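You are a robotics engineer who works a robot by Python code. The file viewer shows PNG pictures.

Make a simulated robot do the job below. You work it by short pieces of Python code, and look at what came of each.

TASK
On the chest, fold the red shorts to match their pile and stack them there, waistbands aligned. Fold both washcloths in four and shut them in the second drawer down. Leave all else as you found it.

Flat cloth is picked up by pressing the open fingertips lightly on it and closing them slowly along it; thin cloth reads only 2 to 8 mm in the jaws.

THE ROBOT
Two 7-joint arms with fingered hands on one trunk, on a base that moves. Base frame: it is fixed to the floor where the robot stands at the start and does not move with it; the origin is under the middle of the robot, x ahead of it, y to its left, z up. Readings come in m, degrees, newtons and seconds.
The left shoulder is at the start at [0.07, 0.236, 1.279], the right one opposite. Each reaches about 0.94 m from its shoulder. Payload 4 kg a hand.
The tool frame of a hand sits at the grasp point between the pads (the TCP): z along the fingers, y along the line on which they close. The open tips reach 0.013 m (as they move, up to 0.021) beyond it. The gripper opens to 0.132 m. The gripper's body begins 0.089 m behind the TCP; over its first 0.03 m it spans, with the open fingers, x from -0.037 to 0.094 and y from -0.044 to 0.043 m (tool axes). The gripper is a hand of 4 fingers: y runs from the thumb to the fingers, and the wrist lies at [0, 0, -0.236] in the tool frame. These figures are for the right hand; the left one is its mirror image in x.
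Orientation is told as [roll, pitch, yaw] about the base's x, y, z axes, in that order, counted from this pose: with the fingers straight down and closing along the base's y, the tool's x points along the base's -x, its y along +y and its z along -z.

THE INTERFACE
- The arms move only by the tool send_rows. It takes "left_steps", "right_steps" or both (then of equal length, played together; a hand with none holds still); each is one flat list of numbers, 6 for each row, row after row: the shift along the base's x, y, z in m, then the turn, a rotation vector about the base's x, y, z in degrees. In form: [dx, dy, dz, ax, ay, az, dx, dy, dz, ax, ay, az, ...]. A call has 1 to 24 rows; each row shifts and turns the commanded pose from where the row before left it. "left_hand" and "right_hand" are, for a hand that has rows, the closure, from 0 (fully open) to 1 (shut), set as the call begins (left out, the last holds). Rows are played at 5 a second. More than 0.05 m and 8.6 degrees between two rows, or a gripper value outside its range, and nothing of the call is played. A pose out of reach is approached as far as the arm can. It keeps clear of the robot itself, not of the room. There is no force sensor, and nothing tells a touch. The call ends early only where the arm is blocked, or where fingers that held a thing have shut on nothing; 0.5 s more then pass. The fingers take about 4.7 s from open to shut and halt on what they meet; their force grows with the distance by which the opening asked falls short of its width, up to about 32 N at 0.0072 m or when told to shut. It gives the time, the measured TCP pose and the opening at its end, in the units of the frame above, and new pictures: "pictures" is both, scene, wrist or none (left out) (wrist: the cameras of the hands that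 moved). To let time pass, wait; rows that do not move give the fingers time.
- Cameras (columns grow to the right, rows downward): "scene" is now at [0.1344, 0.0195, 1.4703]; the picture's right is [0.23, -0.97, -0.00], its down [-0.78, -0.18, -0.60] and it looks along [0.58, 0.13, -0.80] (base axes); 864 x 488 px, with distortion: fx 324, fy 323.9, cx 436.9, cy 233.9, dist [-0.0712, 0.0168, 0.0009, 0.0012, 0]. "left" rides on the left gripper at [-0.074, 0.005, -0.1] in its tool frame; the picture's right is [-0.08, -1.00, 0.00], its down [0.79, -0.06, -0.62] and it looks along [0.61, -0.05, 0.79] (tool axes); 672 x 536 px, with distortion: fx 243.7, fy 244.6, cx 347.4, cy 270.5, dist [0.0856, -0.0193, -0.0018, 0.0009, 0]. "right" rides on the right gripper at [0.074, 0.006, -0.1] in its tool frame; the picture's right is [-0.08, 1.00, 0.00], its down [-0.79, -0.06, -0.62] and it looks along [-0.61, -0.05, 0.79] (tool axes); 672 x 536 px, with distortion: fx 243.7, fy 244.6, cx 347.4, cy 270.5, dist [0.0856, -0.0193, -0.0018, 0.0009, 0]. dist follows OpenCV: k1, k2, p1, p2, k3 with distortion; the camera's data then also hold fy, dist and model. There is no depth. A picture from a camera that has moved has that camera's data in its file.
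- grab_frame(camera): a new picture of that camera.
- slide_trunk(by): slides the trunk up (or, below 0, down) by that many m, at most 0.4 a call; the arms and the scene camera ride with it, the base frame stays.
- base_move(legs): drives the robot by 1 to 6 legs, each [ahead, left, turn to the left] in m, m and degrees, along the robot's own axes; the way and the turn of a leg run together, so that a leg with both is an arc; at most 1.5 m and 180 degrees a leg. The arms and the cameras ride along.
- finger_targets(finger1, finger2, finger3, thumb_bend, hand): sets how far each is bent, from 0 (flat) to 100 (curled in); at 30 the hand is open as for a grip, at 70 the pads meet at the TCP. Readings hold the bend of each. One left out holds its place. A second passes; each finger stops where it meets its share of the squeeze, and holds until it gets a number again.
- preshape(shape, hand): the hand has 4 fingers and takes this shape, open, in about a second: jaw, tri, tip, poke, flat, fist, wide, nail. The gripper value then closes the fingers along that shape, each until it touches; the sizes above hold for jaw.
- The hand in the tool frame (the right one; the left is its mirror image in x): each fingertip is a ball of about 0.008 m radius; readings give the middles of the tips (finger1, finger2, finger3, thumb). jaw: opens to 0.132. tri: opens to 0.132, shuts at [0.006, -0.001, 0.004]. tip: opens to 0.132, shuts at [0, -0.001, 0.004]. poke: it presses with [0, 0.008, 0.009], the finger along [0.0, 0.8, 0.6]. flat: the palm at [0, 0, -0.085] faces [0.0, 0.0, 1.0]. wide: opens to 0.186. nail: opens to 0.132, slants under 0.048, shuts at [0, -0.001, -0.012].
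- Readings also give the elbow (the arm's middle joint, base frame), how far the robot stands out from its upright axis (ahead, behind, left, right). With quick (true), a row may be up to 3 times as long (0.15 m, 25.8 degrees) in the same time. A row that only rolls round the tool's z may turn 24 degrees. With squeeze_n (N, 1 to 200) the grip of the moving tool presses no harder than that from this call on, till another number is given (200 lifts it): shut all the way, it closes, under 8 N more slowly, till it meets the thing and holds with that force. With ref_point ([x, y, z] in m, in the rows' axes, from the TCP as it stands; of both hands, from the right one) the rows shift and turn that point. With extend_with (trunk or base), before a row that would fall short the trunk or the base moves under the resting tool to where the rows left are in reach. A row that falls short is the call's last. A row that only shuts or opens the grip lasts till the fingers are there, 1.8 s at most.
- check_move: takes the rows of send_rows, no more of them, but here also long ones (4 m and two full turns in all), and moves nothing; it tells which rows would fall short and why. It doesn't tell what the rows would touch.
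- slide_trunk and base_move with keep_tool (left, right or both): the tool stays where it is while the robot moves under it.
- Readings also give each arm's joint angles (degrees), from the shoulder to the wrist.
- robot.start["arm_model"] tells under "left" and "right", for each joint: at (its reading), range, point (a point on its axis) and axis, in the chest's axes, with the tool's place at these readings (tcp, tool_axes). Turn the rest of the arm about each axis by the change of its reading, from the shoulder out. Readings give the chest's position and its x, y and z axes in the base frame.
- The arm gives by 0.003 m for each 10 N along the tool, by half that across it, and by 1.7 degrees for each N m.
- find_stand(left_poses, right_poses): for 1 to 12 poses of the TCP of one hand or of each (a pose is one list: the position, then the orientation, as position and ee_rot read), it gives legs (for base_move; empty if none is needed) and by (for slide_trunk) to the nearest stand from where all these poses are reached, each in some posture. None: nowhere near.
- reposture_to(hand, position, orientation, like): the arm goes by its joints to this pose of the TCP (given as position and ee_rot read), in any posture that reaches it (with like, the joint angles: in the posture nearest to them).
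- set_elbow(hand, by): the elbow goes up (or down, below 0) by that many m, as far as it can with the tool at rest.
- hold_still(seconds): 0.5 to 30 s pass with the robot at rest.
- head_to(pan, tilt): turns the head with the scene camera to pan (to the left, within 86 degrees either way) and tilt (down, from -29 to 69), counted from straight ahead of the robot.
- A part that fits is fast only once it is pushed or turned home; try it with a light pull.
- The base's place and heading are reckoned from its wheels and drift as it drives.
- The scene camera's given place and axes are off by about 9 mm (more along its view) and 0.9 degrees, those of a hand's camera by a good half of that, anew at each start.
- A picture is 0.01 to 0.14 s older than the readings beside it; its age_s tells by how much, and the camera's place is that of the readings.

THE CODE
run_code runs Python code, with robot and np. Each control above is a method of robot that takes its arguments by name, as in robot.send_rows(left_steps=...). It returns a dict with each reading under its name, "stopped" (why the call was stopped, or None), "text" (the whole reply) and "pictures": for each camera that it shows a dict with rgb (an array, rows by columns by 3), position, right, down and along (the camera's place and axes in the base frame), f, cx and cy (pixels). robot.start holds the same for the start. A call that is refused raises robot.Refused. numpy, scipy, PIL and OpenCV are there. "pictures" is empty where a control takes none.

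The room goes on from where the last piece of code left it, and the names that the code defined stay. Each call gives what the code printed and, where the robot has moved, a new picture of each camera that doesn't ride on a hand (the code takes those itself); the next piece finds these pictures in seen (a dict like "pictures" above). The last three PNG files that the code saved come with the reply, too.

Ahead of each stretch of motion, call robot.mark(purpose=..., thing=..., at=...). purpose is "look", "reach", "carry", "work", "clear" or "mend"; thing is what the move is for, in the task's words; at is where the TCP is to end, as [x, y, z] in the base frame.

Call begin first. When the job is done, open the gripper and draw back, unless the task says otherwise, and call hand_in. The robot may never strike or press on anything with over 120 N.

Request:
begin()

```text
The code runs in /workdir/runs/start0.
t: 0.0
left_position: [0.3891, 0.2846, 0.9947]
left_ee_rot: [-0.3, 0.5, 0.4]
left_gripper_width: 0.1319
left_shape: jaw
left_bend: [30.0, 30.0, 30.0, 30.0]
left_fingertips: [[-0.0238, 0.0741, 0.0048], [0.0001, 0.0738, 0.0048], [0.0234, 0.0736, 0.0047], [0.0004, -0.076, 0.004]]
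left_joint angles: [125.7, 59.0, -126.6, 133.8, -74.1, 9.5, -109.2]
left_elbow: [0.2439, 0.52, 1.3799]
right_position: [0.5387, -0.1499, 1.0613]
right_ee_rot: [0.1, -0.4, 0.3]
right_gripper_width: 0.1319
right_shape: jaw
right_bend: [30.0, 30.0, 30.0, 30.0]
right_fingertips: [[0.0236, 0.0737, 0.0053], [-0.0002, 0.0735, 0.0051], [-0.0236, 0.0739, 0.0052], [-0.0002, -0.0757, 0.0037]]
right_joint angles: [123.1, 26.7, -120.4, 101.2, -70.0, 25.4, 70.9]
right_elbow: [0.349, -0.3669, 1.441]
trunk travel left (down, up): [-0.758, 0.182]
robot x, y, heading: [0.0017, -0.0018, 0.0]
stands out: [0.59, 0.29, 0.6, 0.44]
chest position: [0.0044, 0.0011, 1.2781]
chest axes: [[1.0, 0.0, -0.0034], [0.0, 1.0, -0.0007], [0.0034, 0.0007, 1.0]]
head pan, tilt: [13.1, 53.2]
at 0 s; pictures: scene
```

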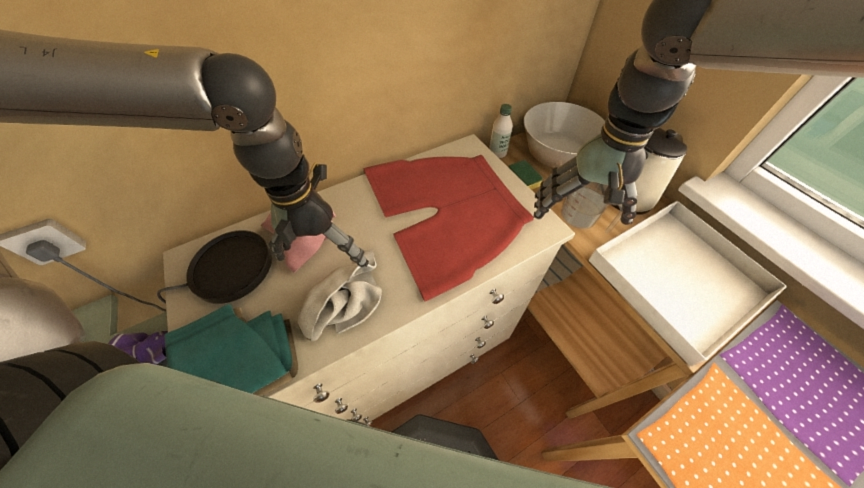

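```python
from PIL import Image
import cv2, json
print(robot.start.keys())
for k,v in robot.start.items():
    if k not in('pictures','text','arm_model'): print(k,v)
print(robot.start['arm_model'])
def save(p,name,scale=2,crop=None):
    im=Image.fromarray(p['rgb'])
    if crop: im=im.crop(crop)
    im=im.resize((int(im.width*scale),int(im.height*scale)),Image.LANCZOS)
    im.save(name)
S=robot.grab_frame(camera='scene'); L=robot.grab_frame(camera='left'); R=robot.grab_frame(camera='right')
print(S.keys()); 
s=S['pictures']['scene']; l=L['pictures']['left']; r=R['pictures']['right']
print({k:v for k,v in s.items() if k!='rgb'})
save(s,'s.png',2); save(l,'l.png',1.5); save(r,'r.png',1.5)
```

```text
dict_keys(['stopped', 'text', 't', 'left_position', 'left_ee_rot', 'left_gripper_width', 'left_shape', 'left_bend', 'left_fingertips', 'left_joint angles', 'left_elbow', 'right_position', 'right_ee_rot', 'right_gripper_width', 'right_shape', 'right_bend', 'right_fingertips', 'right_joint angles', 'right_elbow', 'trunk travel left (down, up)', 'robot x, y, heading', 'stands out', 'chest position', 'chest axes', 'head pan, tilt', 'pictures', 'arm_model'])
stopped None
t 0.0
left_position [0.3891, 0.2846, 0.9947]
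left_ee_rot [-0.3, 0.5, 0.4]
left_gripper_width 0.1319
left_shape jaw
left_bend [30.0, 30.0, 30.0, 30.0]
left_fingertips [[-0.0238, 0.0741, 0.0048], [0.0001, 0.0738, 0.0048], [0.0234, 0.0736, 0.0047], [0.0004, -0.076, 0.004]]
left_joint angles [125.7, 59.0, -126.6, 133.8, -74.1, 9.5, -109.2]
left_elbow [0.2439, 0.52, 1.3799]
right_position [0.5387, -0.1499, 1.0613]
right_ee_rot [0.1, -0.4, 0.3]
right_gripper_width 0.1319
right_shape jaw
right_bend [30.0, 30.0, 30.0, 30.0]
right_fingertips [[0.0236, 0.0737, 0.0053], [-0.0002, 0.0735, 0.0051], [-0.0236, 0.0739, 0.0052], [-0.0002, -0.0757, 0.0037]]
right_joint angles [123.1, 26.7, -120.4, 101.2, -70.0, 25.4, 70.9]
right_elbow [0.349, -0.3669, 1.441]
trunk travel left (down, up) [-0.758, 0.182]
robot x, y, heading [0.0017, -0.0018, 0.0]
stands out [0.59, 0.29, 0.6, 0.44]
chest position [0.0044, 0.0011, 1.2781]
chest axes [[1.0, 0.0, -0.0034], [0.0, 1.0, -0.0007], [0.0034, 0.0007, 1.0]]
head pan, tilt [13.1, 53.2]
{'left': {'at': [125.72, 58.97, -126.64, 133.82, -74.1, 9.51, -109.25], 'range': [[-66.0, 170.0], [-23.0, 147.0], [-147.0, 147.0], [2.0, 144.0], [-84.0, 84.0], [-115.0, 115.0], [-172.0, 172.0]], 'point': [[0.0657, 0.1613, 0.0006], [0.0657, 0.2346, 0.0007], [0.1092, 0.3239, 0.0322], [0.2392, 0.5192, 0.1034], [0.3707, 0.2798, 0.0335], [0.3828, 0.2839, -0.0439], [0.3827, 0.2837, -0.0989]], 'axis': [[0.0, -1.0, -0.0007], [-0.5865, -0.0006, 0.8099], [-0.4175, -0.8567, -0.303], [0.0565, 0.3083, -0.9496], [-0.9292, -0.3317, -0.163], [-0.3358, 0.9419, -0.0027], [0.0012, 0.0033, 1.0]], 'slides': [False, False, False, False, False, False, False], 'tcp': [0.3825, 0.2831, -0.2803], 'tool_axes': [[-1.0, -0.0065, 0.0012], [-0.0065, 1.0, -0.0032], [-0.0012, -0.0033, -1.0]]}, 'right': {'at': [123.08, 26.69, -120.4, 101.17, -69.98,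 25.44, 70.89], 'range': [[-66.0, 170.0], [-23.0, 147.0], [-147.0, 147.0], [2.0, 144.0], [-84.0, 84.0], [-115.0, 115.0], [-172.0, 172.0]], 'point': [[0.0657, -0.1632, 0.0004], [0.0657, -0.2364, 0.0003], [0.1435, -0.2833, 0.0514], [0.344, -0.3684, 0.1639], [0.4955, -0.1413, 0.0934], [0.5283, -0.1519, 0.0229], [0.529, -0.1518, -0.0321]], 'axis': [[0.0, -1.0, -0.0007], [0.5487, 0.0006, -0.836], [0.7469, -0.4495, 0.4899], [-0.2832, 0.4515, 0.8461], [0.8494, -0.2917, 0.4399], [0.3216, 0.9469, 0.0069], [0.0131, 0.0028, -0.9999]], 'slides': [False, False, False, False, False, False, False], 'tcp': [0.5314, -0.1513, -0.2134], 'tool_axes': [[-0.9999, -0.006, -0.0131], [-0.006, 1.0, 0.0027], [0.0131, 0.0028, -0.9999]]}}
dict_keys(['stopped', 'text', 'taken', 'pictures'])
{'position': array([0.1344, 0.0195, 1.4703]), 'right': array([ 2.261e-01, -9.741e-01, -1.000e-04]), 'down': array([-0.7821, -0.1814, -0.5962]), 'along': array([ 0.5808,  0.1348, -0.8028]), 'f': 324.0, 'cx': 436.9, 'cy': 233.9, 'fy': 323.9, 'dist': array([-0.0712,  0.0168,  0.0009,  0.0012,  0.    ]), 'model': 'radial', 'age_s': 0.036}
at 0 s; pictures: s.png, l.png, r.png
```

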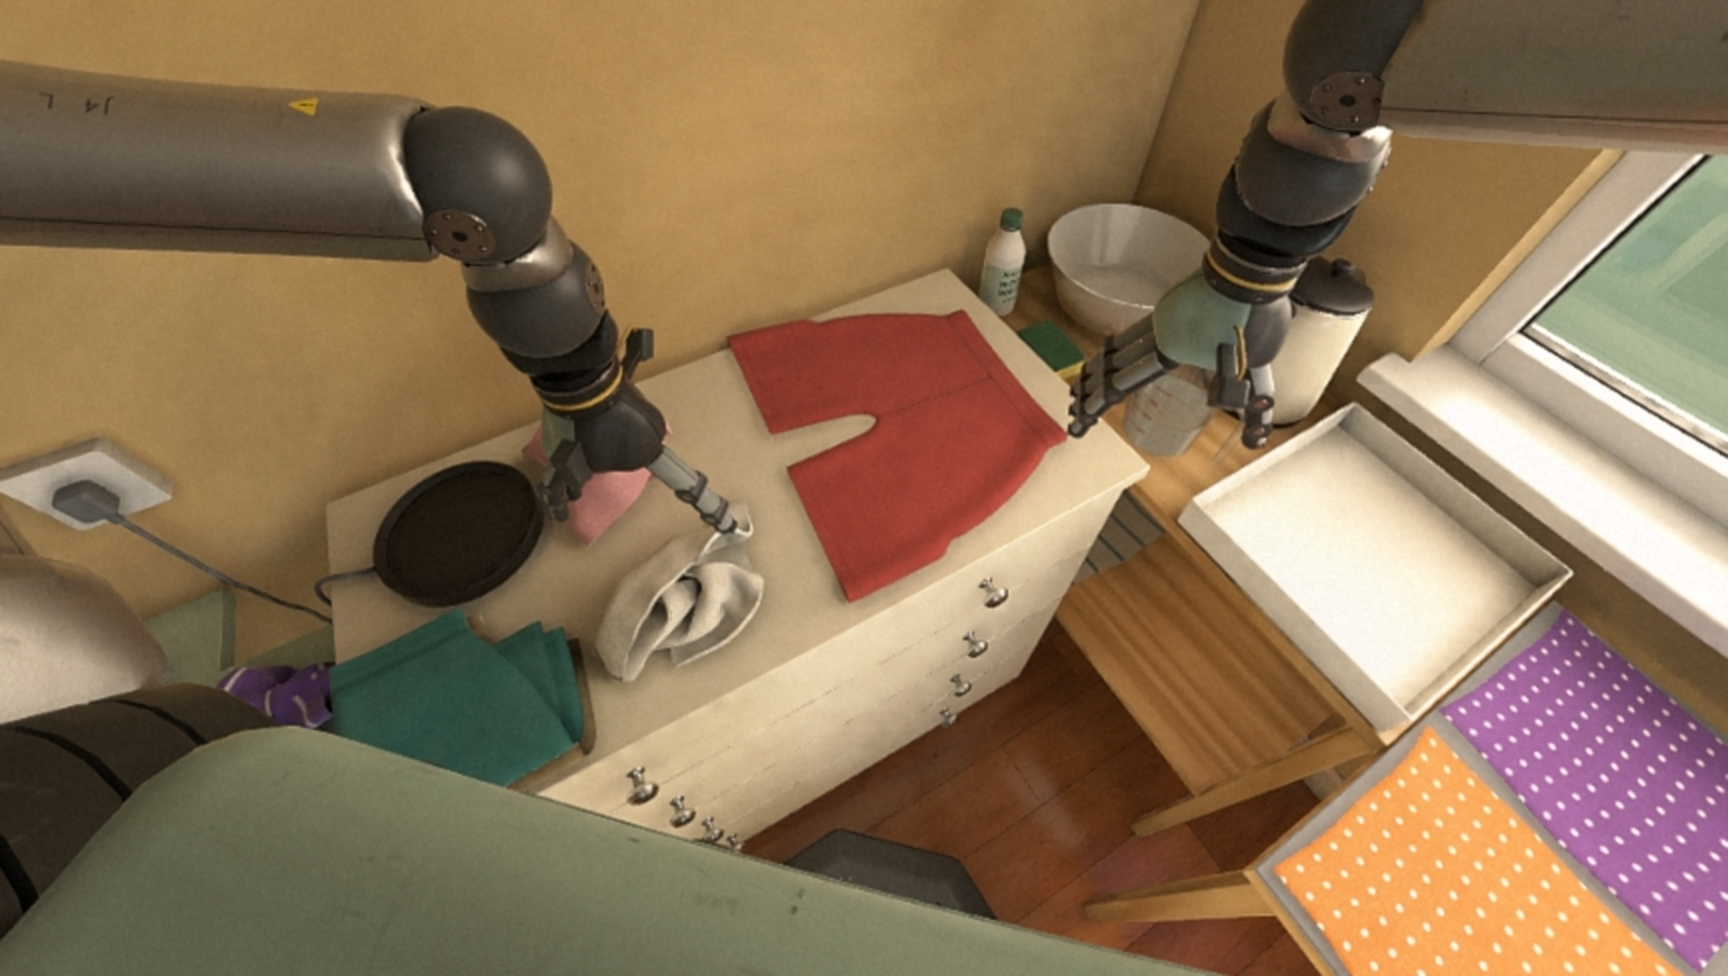

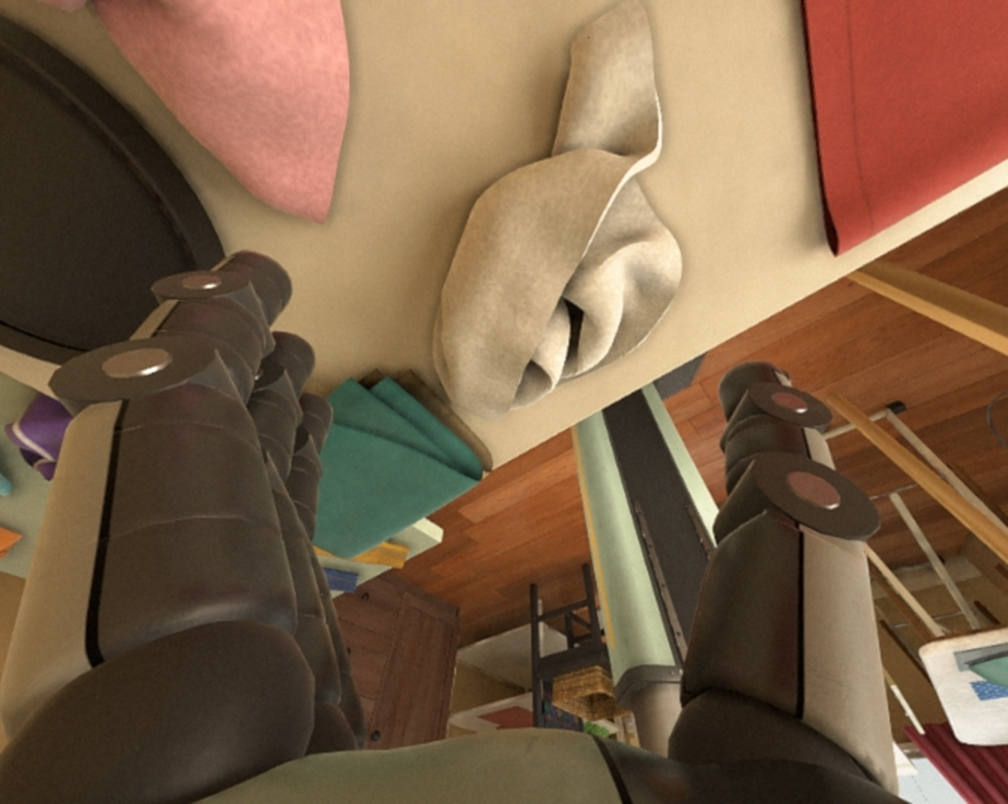

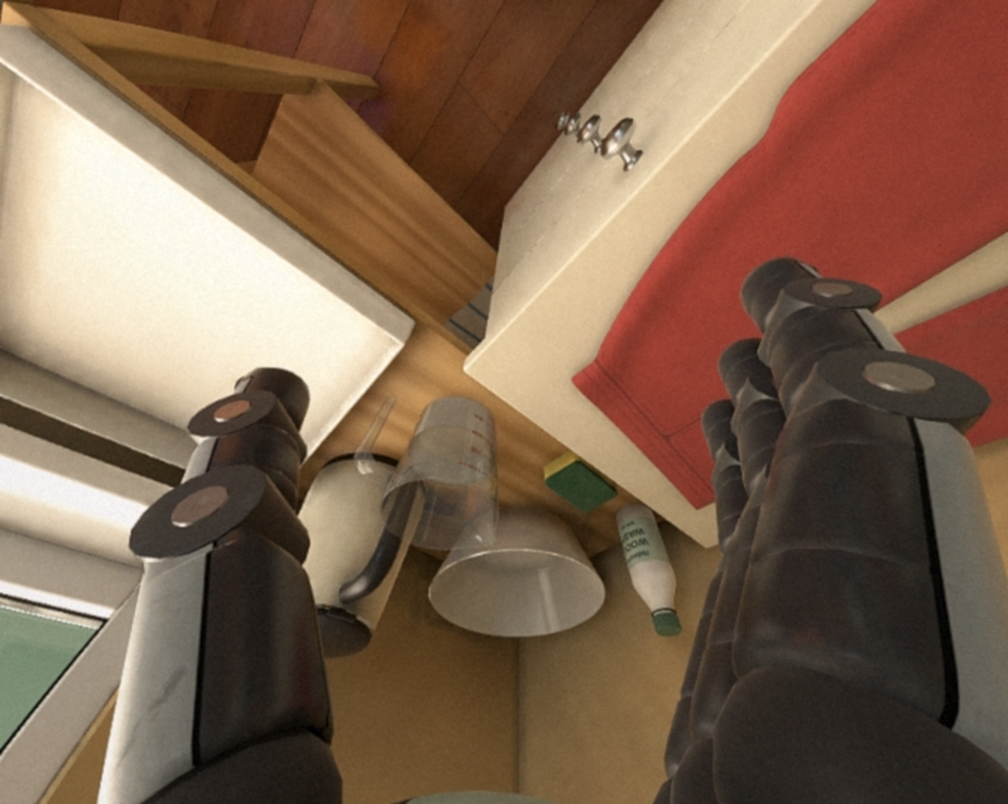

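```python
def K(p): return np.array([[p['f'],0,p['cx']],[0,p.get('fy',p['f']),p['cy']],[0,0,1.]])
def Rm(p): return np.array([p['right'],p['down'],p['along']],float)
def ray(p,u,v):
    n=cv2.undistortPointsIter(np.array([[[u,v]]],float),K(p),np.array(p['dist'],float),None,None,(3,100,1e-9))[0,0]
    d=Rm(p).T@np.array([n[0],n[1],1]); return np.array(p['position'],float),d/np.linalg.norm(d)
def onz(p,u,v,z):
    o,d=ray(p,u,v); return o+d*(z-o[2])/d[2]
def tri(*obs):
    A=np.zeros((3,3));b=np.zeros(3);rs=[]
    for p,u,v in obs:
        o,d=ray(p,u,v);M=np.eye(3)-np.outer(d,d);A+=M;b+=M@o;rs.append((o,M))
    x=np.linalg.solve(A,b);return x.round(4),[round(float(np.linalg.norm(M@(x-o))),4) for o,M in rs]
def proj(p,X):
    X=np.atleast_2d(np.array(X,float));c=(X-np.array(p['position']))@Rm(p).T
    uv,_=cv2.projectPoints(c,np.zeros(3),np.zeros(3),K(p),np.array(p['dist'],float));return uv[:,0]
print(tri((s,424,300),(l,837/1.5,254/1.5)))
print(tri((s,574,233.5),(r,466/1.5,370/1.5)))
print(tri((s,533,218.5),(r,573/1.5,379/1.5)))
print(tri((s,588/2,543/2),(l,325/1.5,221/1.5)))
print('knob',tri((s,994/2,596/2),(r,617/1.5,136/1.5)))
print('knob2',tri((s,976/2,648/2),(r,588/1.5,128/1.5)))
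print('back corner',tri((s,947/2,268/2),(r,707/1.5,548/1.5)))
```

```text
(array([0.4056, 0.1071, 0.8672]), [0.003, 0.003])
(array([ 0.692 , -0.2181,  0.807 ]), [0.0058, 0.0058])
(array([ 0.6948, -0.1024,  0.8334]), [0.003, 0.003])
(array([0.4023, 0.3973, 0.8667]), [0.0022, 0.0022])
knob (array([ 0.5001, -0.0523,  0.7395]), [0.0079, 0.0079])
knob2 (array([ 0.5019, -0.0534,  0.5629]), [0.0083, 0.0083])
back corner (array([1.0007, 0.0997, 0.8466]), [0.0049, 0.0049])
at 0 s; pictures: none, as the robot has not moved
```

```python
from PIL import ImageDraw
def ortho(p,z,x0=-0.1,x1=1.15,y0=-0.45,y1=0.85,res=0.001,grid=0.1,T=None):
    # picture: up = +x, left = +y ; T: optional 2D frame (origin, angle)
    xs=np.arange(x1,x0,-res);ys=np.arange(y1,y0,-res)
    X,Y=np.meshgrid(xs,ys,indexing='ij')
    P=np.stack([X,Y,np.full_like(X,z)],-1).reshape(-1,3)
    if T is not None: P=T(P)
    c=(P-np.array(p['position']))@Rm(p).T
    ok=c[:,2]>0.02
    a=c[:,0]/np.maximum(c[:,2],1e-3);b=c[:,1]/np.maximum(c[:,2],1e-3);r2=a*a+b*b
    k1,k2,p1,p2,k3=p['dist'];f=1+k1*r2+k2*r2**2+k3*r2**3
    u=p['f']*(a*f+2*p1*a*b+p2*(r2+2*a*a))+p['cx'];v=p.get('fy',p['f'])*(b*f+p1*(r2+2*b*b)+2*p2*a*b)+p['cy']
    u[~ok|(r2>3.6)]=-10
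    im=cv2.remap(p['rgb'],u.reshape(X.shape).astype('f4'),v.reshape(X.shape).astype('f4'),cv2.INTER_CUBIC)
    im=Image.fromarray(im);d=ImageDraw.Draw(im,'RGBA')
    if grid:
        for x in np.arange(np.ceil(x0/grid-1e-6)*grid,x1,grid):
            d.line([(0,(x1-x)/res),(im.width,(x1-x)/res)],fill=(0,255,255,70));d.text((2,(x1-x)/res),f'{x:.2f}',fill=(0,255,255,255))
        for y in np.arange(np.ceil(y0/grid-1e-6)*grid,y1,grid):
            d.line([((y1-y)/res,0),((y1-y)/res,im.height)],fill=(0,255,255,70));d.text(((y1-y)/res+2,2),f'{y:.2f}',fill=(0,255,255,255))
    return im
ortho(s,0.855).save('os.png');ortho(l,0.855).save('ol.png');ortho(r,0.855).save('or.png')
```

```text
at 0 s; pictures: os.png, ol.png, or.png
```

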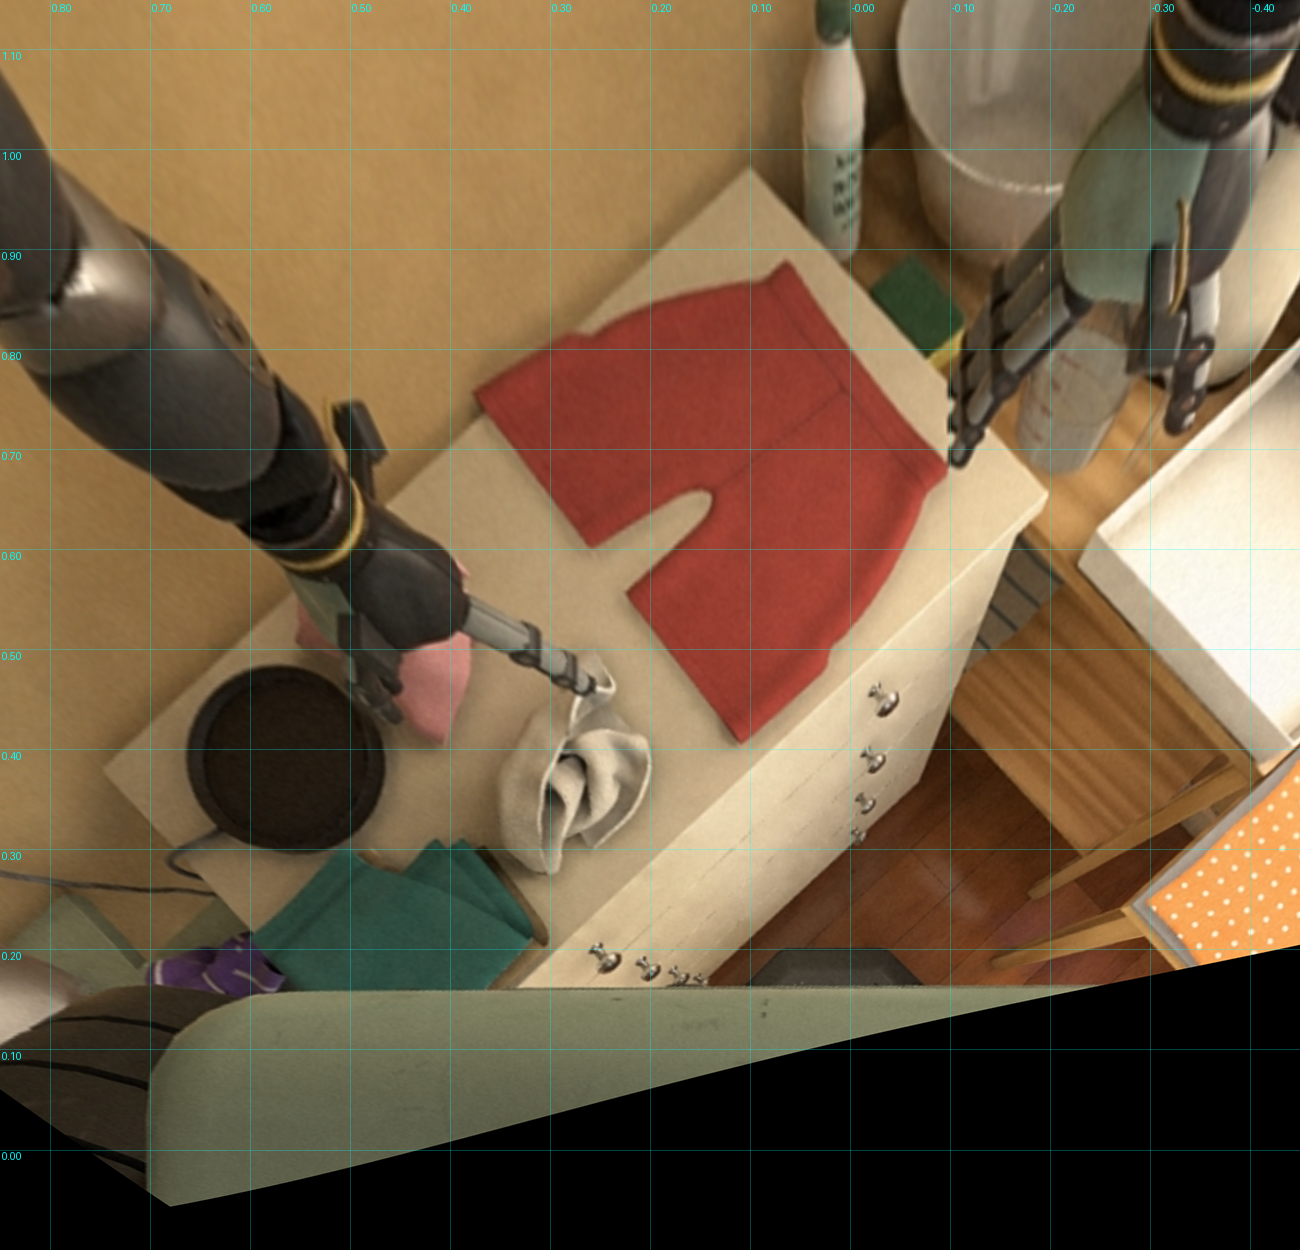

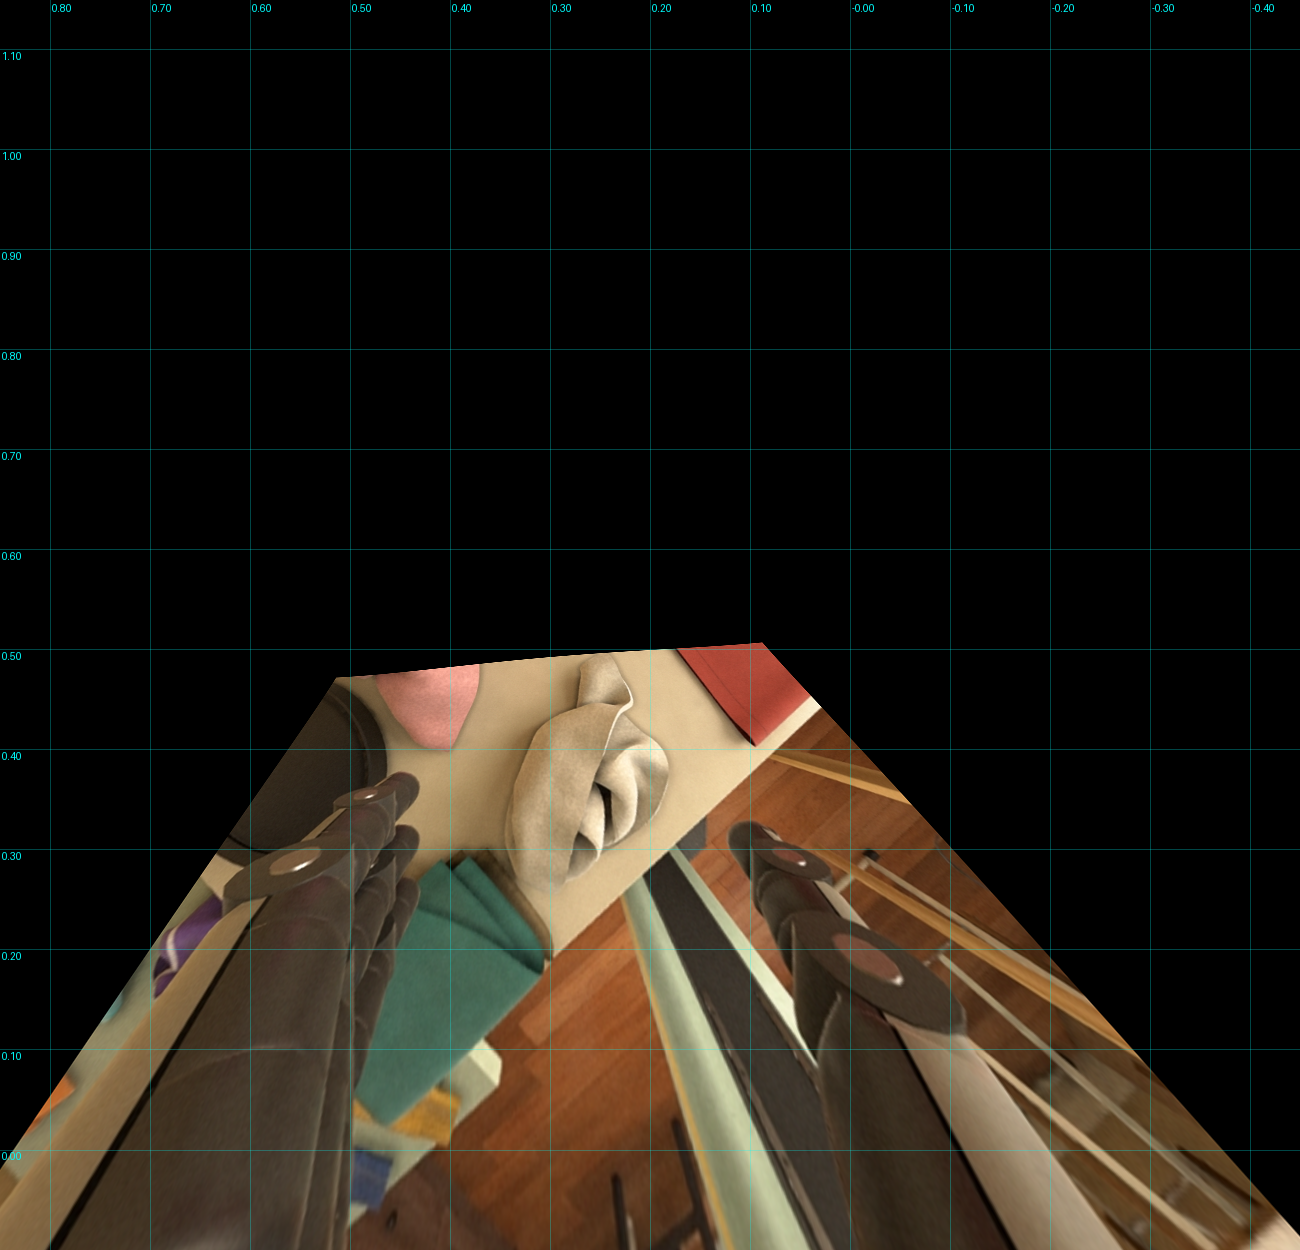

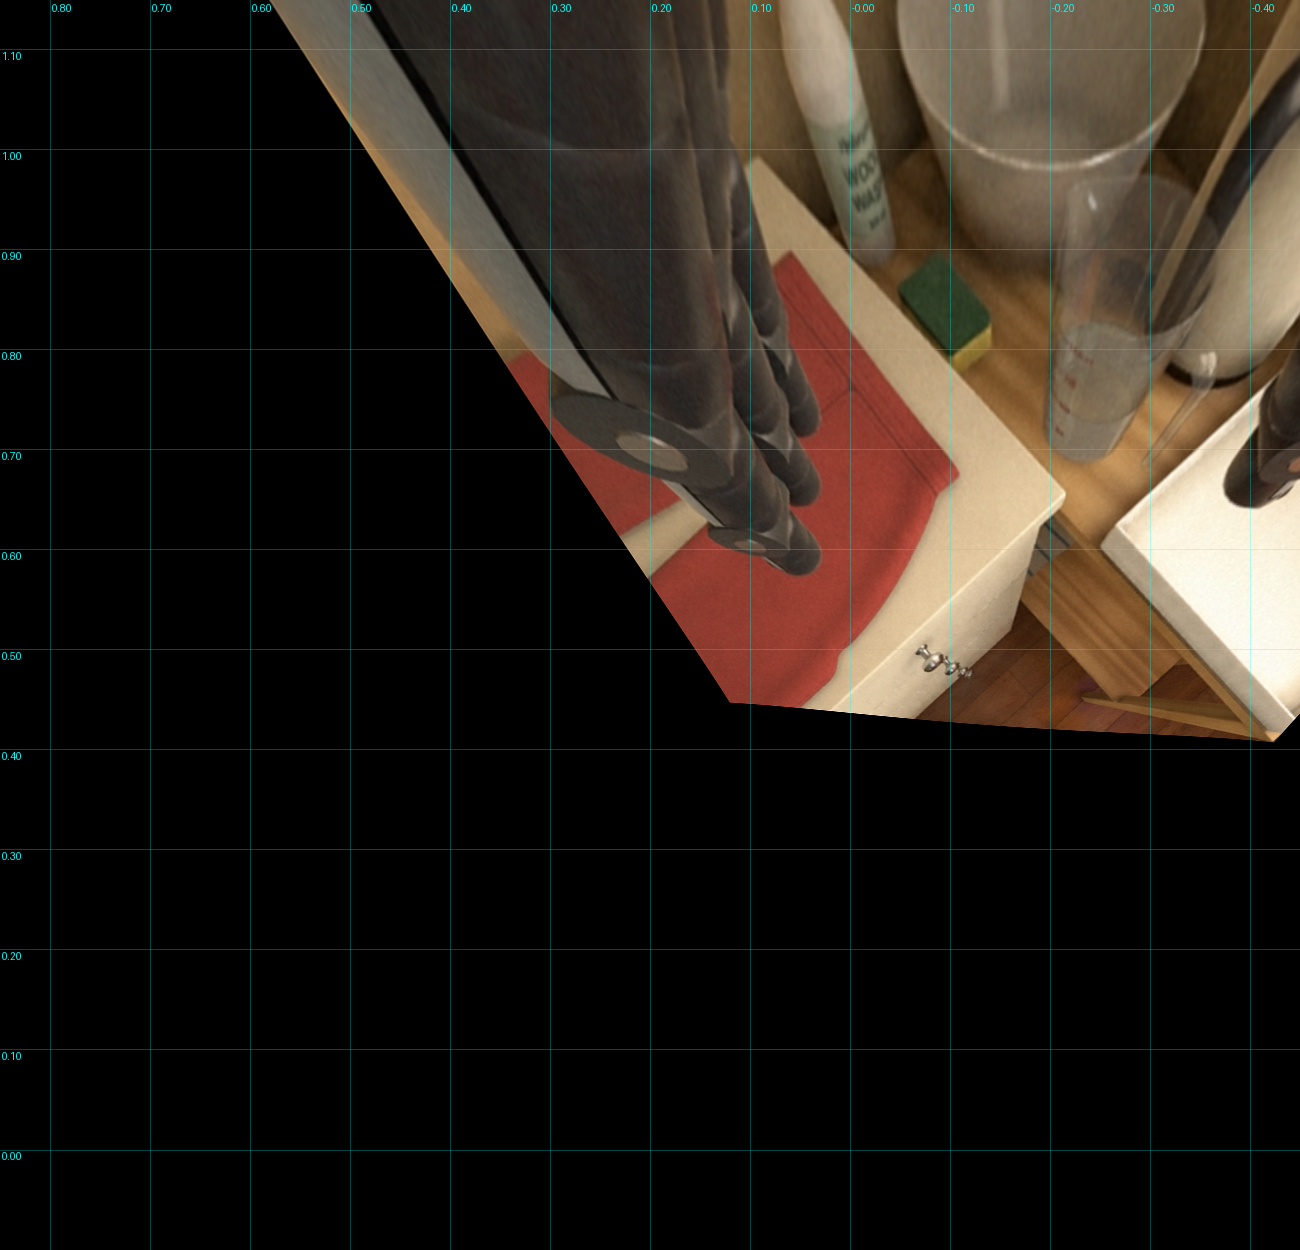

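```python
robot.mark(purpose='look',thing='the pile of shorts',at=[0.3891,0.2846,0.9947])
o=robot.head_to(pan=62,tilt=50)
s2=o['pictures']['scene']; print({k:v for k,v in s2.items() if k!='rgb'})
save(s2,'s.png',2)
ortho(s2,0.86,x0=-0.5,x1=0.8,y0=-0.1,y1=1.1).save('os.png')
```

```text
{'position': array([0.0951, 0.0763, 1.4752]), 'right': array([ 0.8821, -0.471 , -0.0026]), 'down': array([-0.3626, -0.6756, -0.6419]), 'along': array([ 0.3005,  0.5672, -0.7668]), 'f': 324.0, 'cx': 436.9, 'cy': 233.9, 'fy': 323.9, 'dist': array([-0.0712,  0.0168,  0.0009,  0.0012,  0.    ]), 'model': 'radial', 'age_s': 0.046}
at 2 s; pictures: scene, s.png, os.png
```

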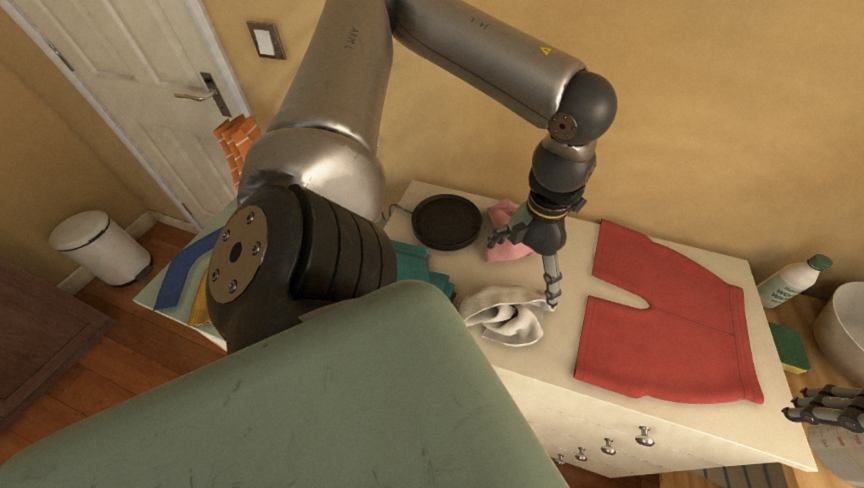

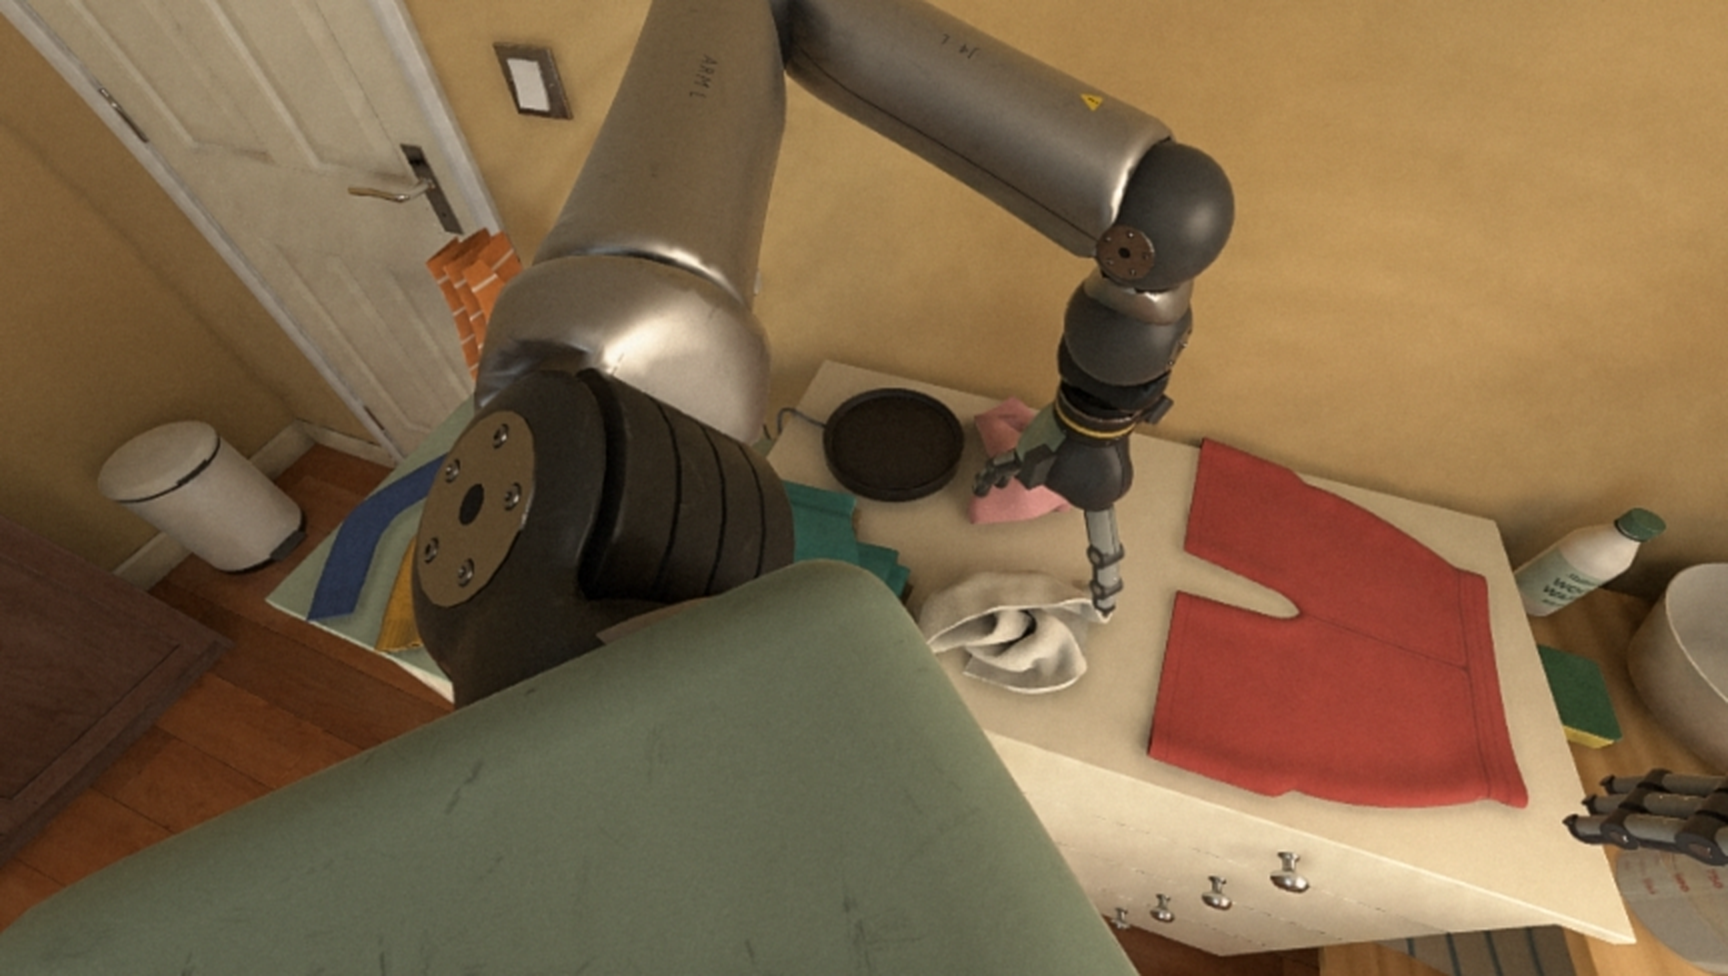

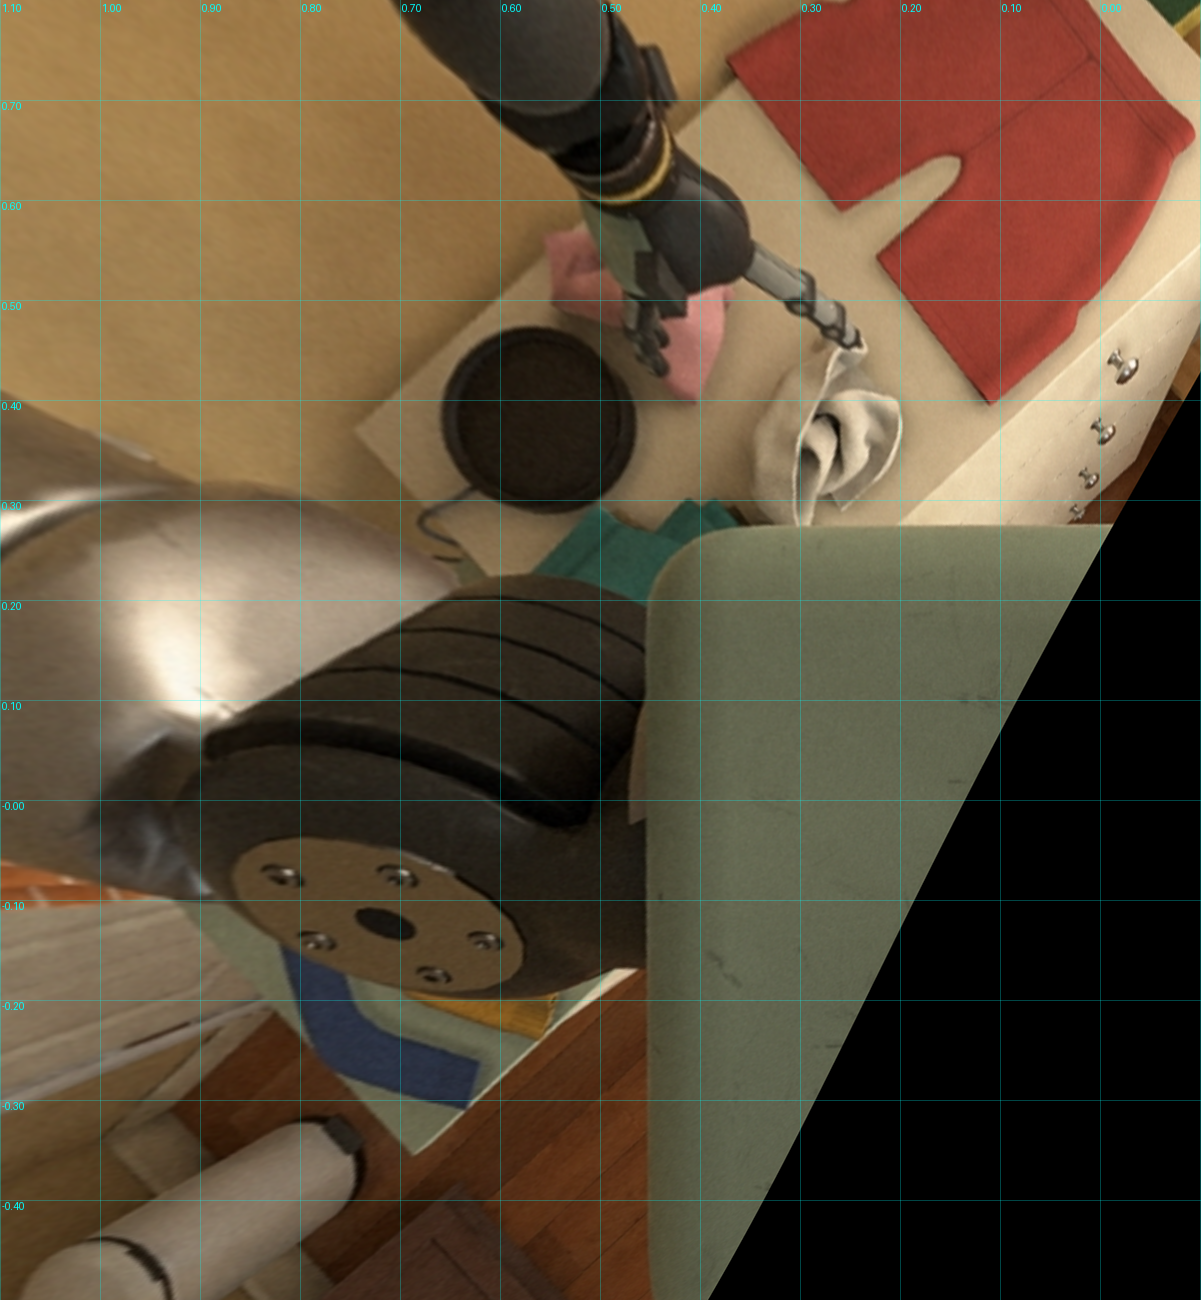

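```python
TH=np.radians(43.0)
Rc=np.array([[np.cos(TH),-np.sin(TH),0],[np.sin(TH),np.cos(TH),0],[0,0,1]])
def toC(P): return np.array(P)@Rc
def toB(P): return np.array(P)@Rc.T
np.set_printoptions(precision=4,suppress=True,linewidth=160)
for n,(u,v,z) in dict(rackfoot=(1090,912,0),trayfoot=(1137,832,0),chestfootR=(1020,677,0.0),base1=(835,830,.25),base2=(955,856,.25)).items():
    P=onz(s,u/2,v/2,z);print(n,P,toC(P))
for z in (0.7,0.75,0.8):
    print(z,'rack corner',toC(onz(s,1247/2,875/2,z)),'rack far',toC(onz(s,1560/2,605/2,z)),'rack edge',toC(onz(s,1320/2,975/2,z)),'traytab',toC(onz(s,1385/2,750/2,z)))
print('tray',tri((s,1178/2,520/2),(r,413/1.5,322/1.5)))
for n,(u,v) in dict(FR=(1148,467),BR=(947,268),BL=(327,503),F1=(540,793),F2=(850,627)).items(): print(n,toC(onz(s,u/2,v/2,0.86)))
for n,(u,v) in dict(FR=(1634,940),BR=(1494,520),BL=(826,360),F1=(985,730)).items(): print(n,toC(onz(s2,u/2,v/2,0.86)))
print(tri((s,1148/2,467/2),(s2,1634/2,940/2)),tri((s,947/2,268/2),(s2,1494/2,520/2)),tri((s,327/2,503/2),(s2,826/2,360/2)))
save(s,'a.png',5,(130,270,330,420)); save(l,'b.png',4,(180,220,380,420))
```

```text
rackfoot [ 0.258  -0.3766  0.    ] [-0.0681 -0.4514  0.    ]
trayfoot [ 0.4193 -0.4639  0.    ] [-0.0098 -0.6252  0.    ]
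chestfootR [ 0.6908 -0.1959  0.    ] [ 0.3716 -0.6144  0.    ]
base1 [0.2631 0.1169 0.25  ] [ 0.2722 -0.0939  0.25  ]
base2 [ 0.2699 -0.0861  0.25  ] [ 0.1387 -0.2471  0.25  ]
0.7 rack corner [-0.043  -0.4356  0.7   ] rack far [-0.0542 -1.0511  0.7   ] rack edge [-0.1408 -0.4318  0.7   ] traytab [-0.0414 -0.6731  0.7   ]
0.75 rack corner [-0.033  -0.4124  0.75  ] rack far [-0.0435 -0.9879  0.75  ] rack edge [-0.1245 -0.4088  0.75  ] traytab [-0.0314 -0.6344  0.75  ]
0.8 rack corner [-0.023  -0.3891  0.8   ] rack far [-0.0327 -0.9247  0.8   ] rack edge [-0.1081 -0.3858  0.8   ] traytab [-0.0215 -0.5957  0.8   ]
tray (array([ 0.6387, -0.2671,  0.7827]), [0.0086, 0.0086])
FR [ 0.3431 -0.5864  0.86  ]
BR [ 0.7801 -0.5921  0.86  ]
BL [0.7831 0.283  0.86  ]
F1 [0.343  0.1276 0.86  ]
F2 [ 0.3452 -0.1845  0.86  ]
FR [ 0.3376 -0.5772  0.86  ]
BR [ 0.7734 -0.581   0.86  ]
BL [0.7781 0.2905 0.86  ]
F1 [ 0.3398 -0.0421  0.86  ]
(array([ 0.6867, -0.2121,  0.8128]), [0.0034, 0.0034]) (array([1.0517, 0.1058, 0.8   ]), [0.0031, 0.0031]) (array([0.4087, 0.8307, 0.7817]), [0.0027, 0.0027])
at 2 s; pictures: a.png, b.png
```

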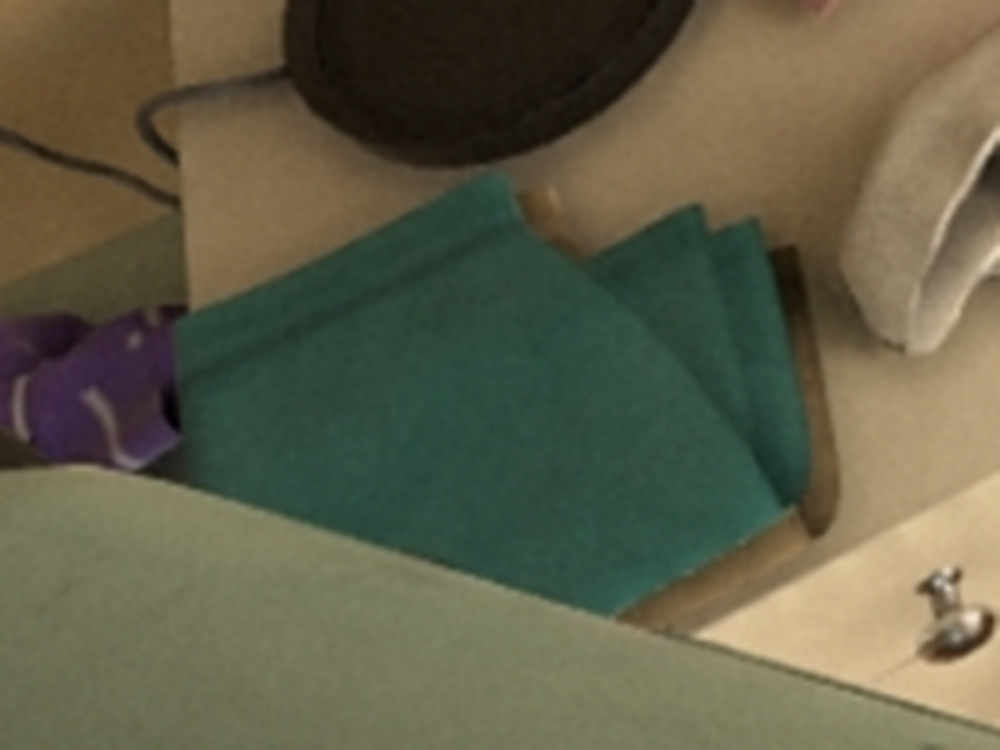

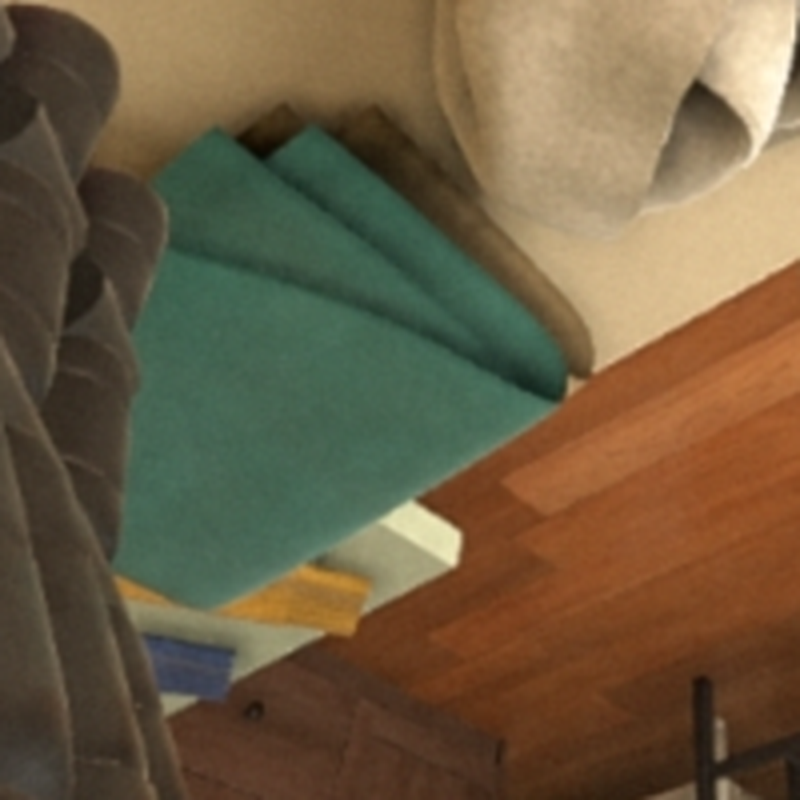

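```python
from scipy.spatial.transform import Rotation as Ro
from scipy.optimize import least_squares
AM=robot.start['arm_model']
R0=np.diag([-1.,1,-1])
def rpy2R(e): return Ro.from_euler('xyz',e,degrees=True).as_matrix()@R0
def R2rpy(R): return Ro.from_matrix(R@R0.T).as_euler('xyz',degrees=True)
def fk(h,q,allp=False):
    m=AM[h];R=np.eye(3);t=np.zeros(3);pts=[]
    for i in range(7):
        a=np.array(m['axis'][i]);a/=np.linalg.norm(a);p=np.array(m['point'][i])
        pts.append(R@p+t)
        Ri=Ro.from_rotvec(a*np.radians(q[i]-m['at'][i])).as_matrix()
        t=t+R@(p-Ri@p);R=R@Ri
    Rt=R@np.array(m['tool_axes']).T;pt=R@np.array(m['tcp'])+t
    return (pt,Rt,pts) if allp else (pt,Rt)
def ik(h,p,R,q0=None,w=0.002):
    m=AM[h];q0=np.array(m['at'] if q0 is None else q0,float);lo,hi=np.array(m['range']).T
    def f(q):
        a,b=fk(h,q);return np.r_[(a-p)*10,Ro.from_matrix(b@R.T).as_rotvec()*2,w*np.radians(q-q0)]
    o=least_squares(f,np.clip(q0,lo+2.1,hi-2.1),bounds=(lo+2,hi-2),max_nfev=80)
    return o.x,np.linalg.norm(o.fun[:3])/10,np.degrees(np.linalg.norm(o.fun[3:6])/2)
for h in('left','right'):
    p,R,pts=fk(h,AM[h]['at'],True);print(h,p,R2rpy(R),np.linalg.norm(pts[3]-pts[1]),np.linalg.norm(pts[5]-pts[3]))
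    q=np.array(AM[h]['at']);best=0
    for e in range(2,60,4):
        q[3]=e;p,R,pts=fk(h,q,True);print(e,round(np.linalg.norm(pts[5]-pts[1]),3),end='; ')
    print()
def orthoC(p,z,x0=0.25,x1=0.9,y0=-0.7,y1=0.4,res=0.00075,grid=0.05): return ortho(p,z,x0,x1,y0,y1,res,grid,T=toB)
orthoC(s,0.86).save('a.png');orthoC(s2,0.86).save('b.png')
save(r,'c.png',3,(360,0,672,360))
```

```text
left [ 0.3825  0.2831 -0.2803] [-0.186   0.0694  0.3723] 0.34877886977281175 0.31254494076852374
2 0.654; 6 0.656; 10 0.656; 14 0.656; 18 0.655; 22 0.654; 26 0.651; 30 0.648; 34 0.644; 38 0.639; 42 0.633; 46 0.627; 50 0.62; 54 0.612; 58 0.603; 
right [ 0.5314 -0.1513 -0.2134] [ 0.1553 -0.7511  0.3428] 0.3487690496589398 0.31736373453814787
2 0.66; 6 0.661; 10 0.662; 14 0.661; 18 0.66; 22 0.659; 26 0.656; 30 0.653; 34 0.648; 38 0.644; 42 0.638; 46 0.631; 50 0.624; 54 0.616; 58 0.608;
at 2 s; pictures: a.png, b.png, c.png
```

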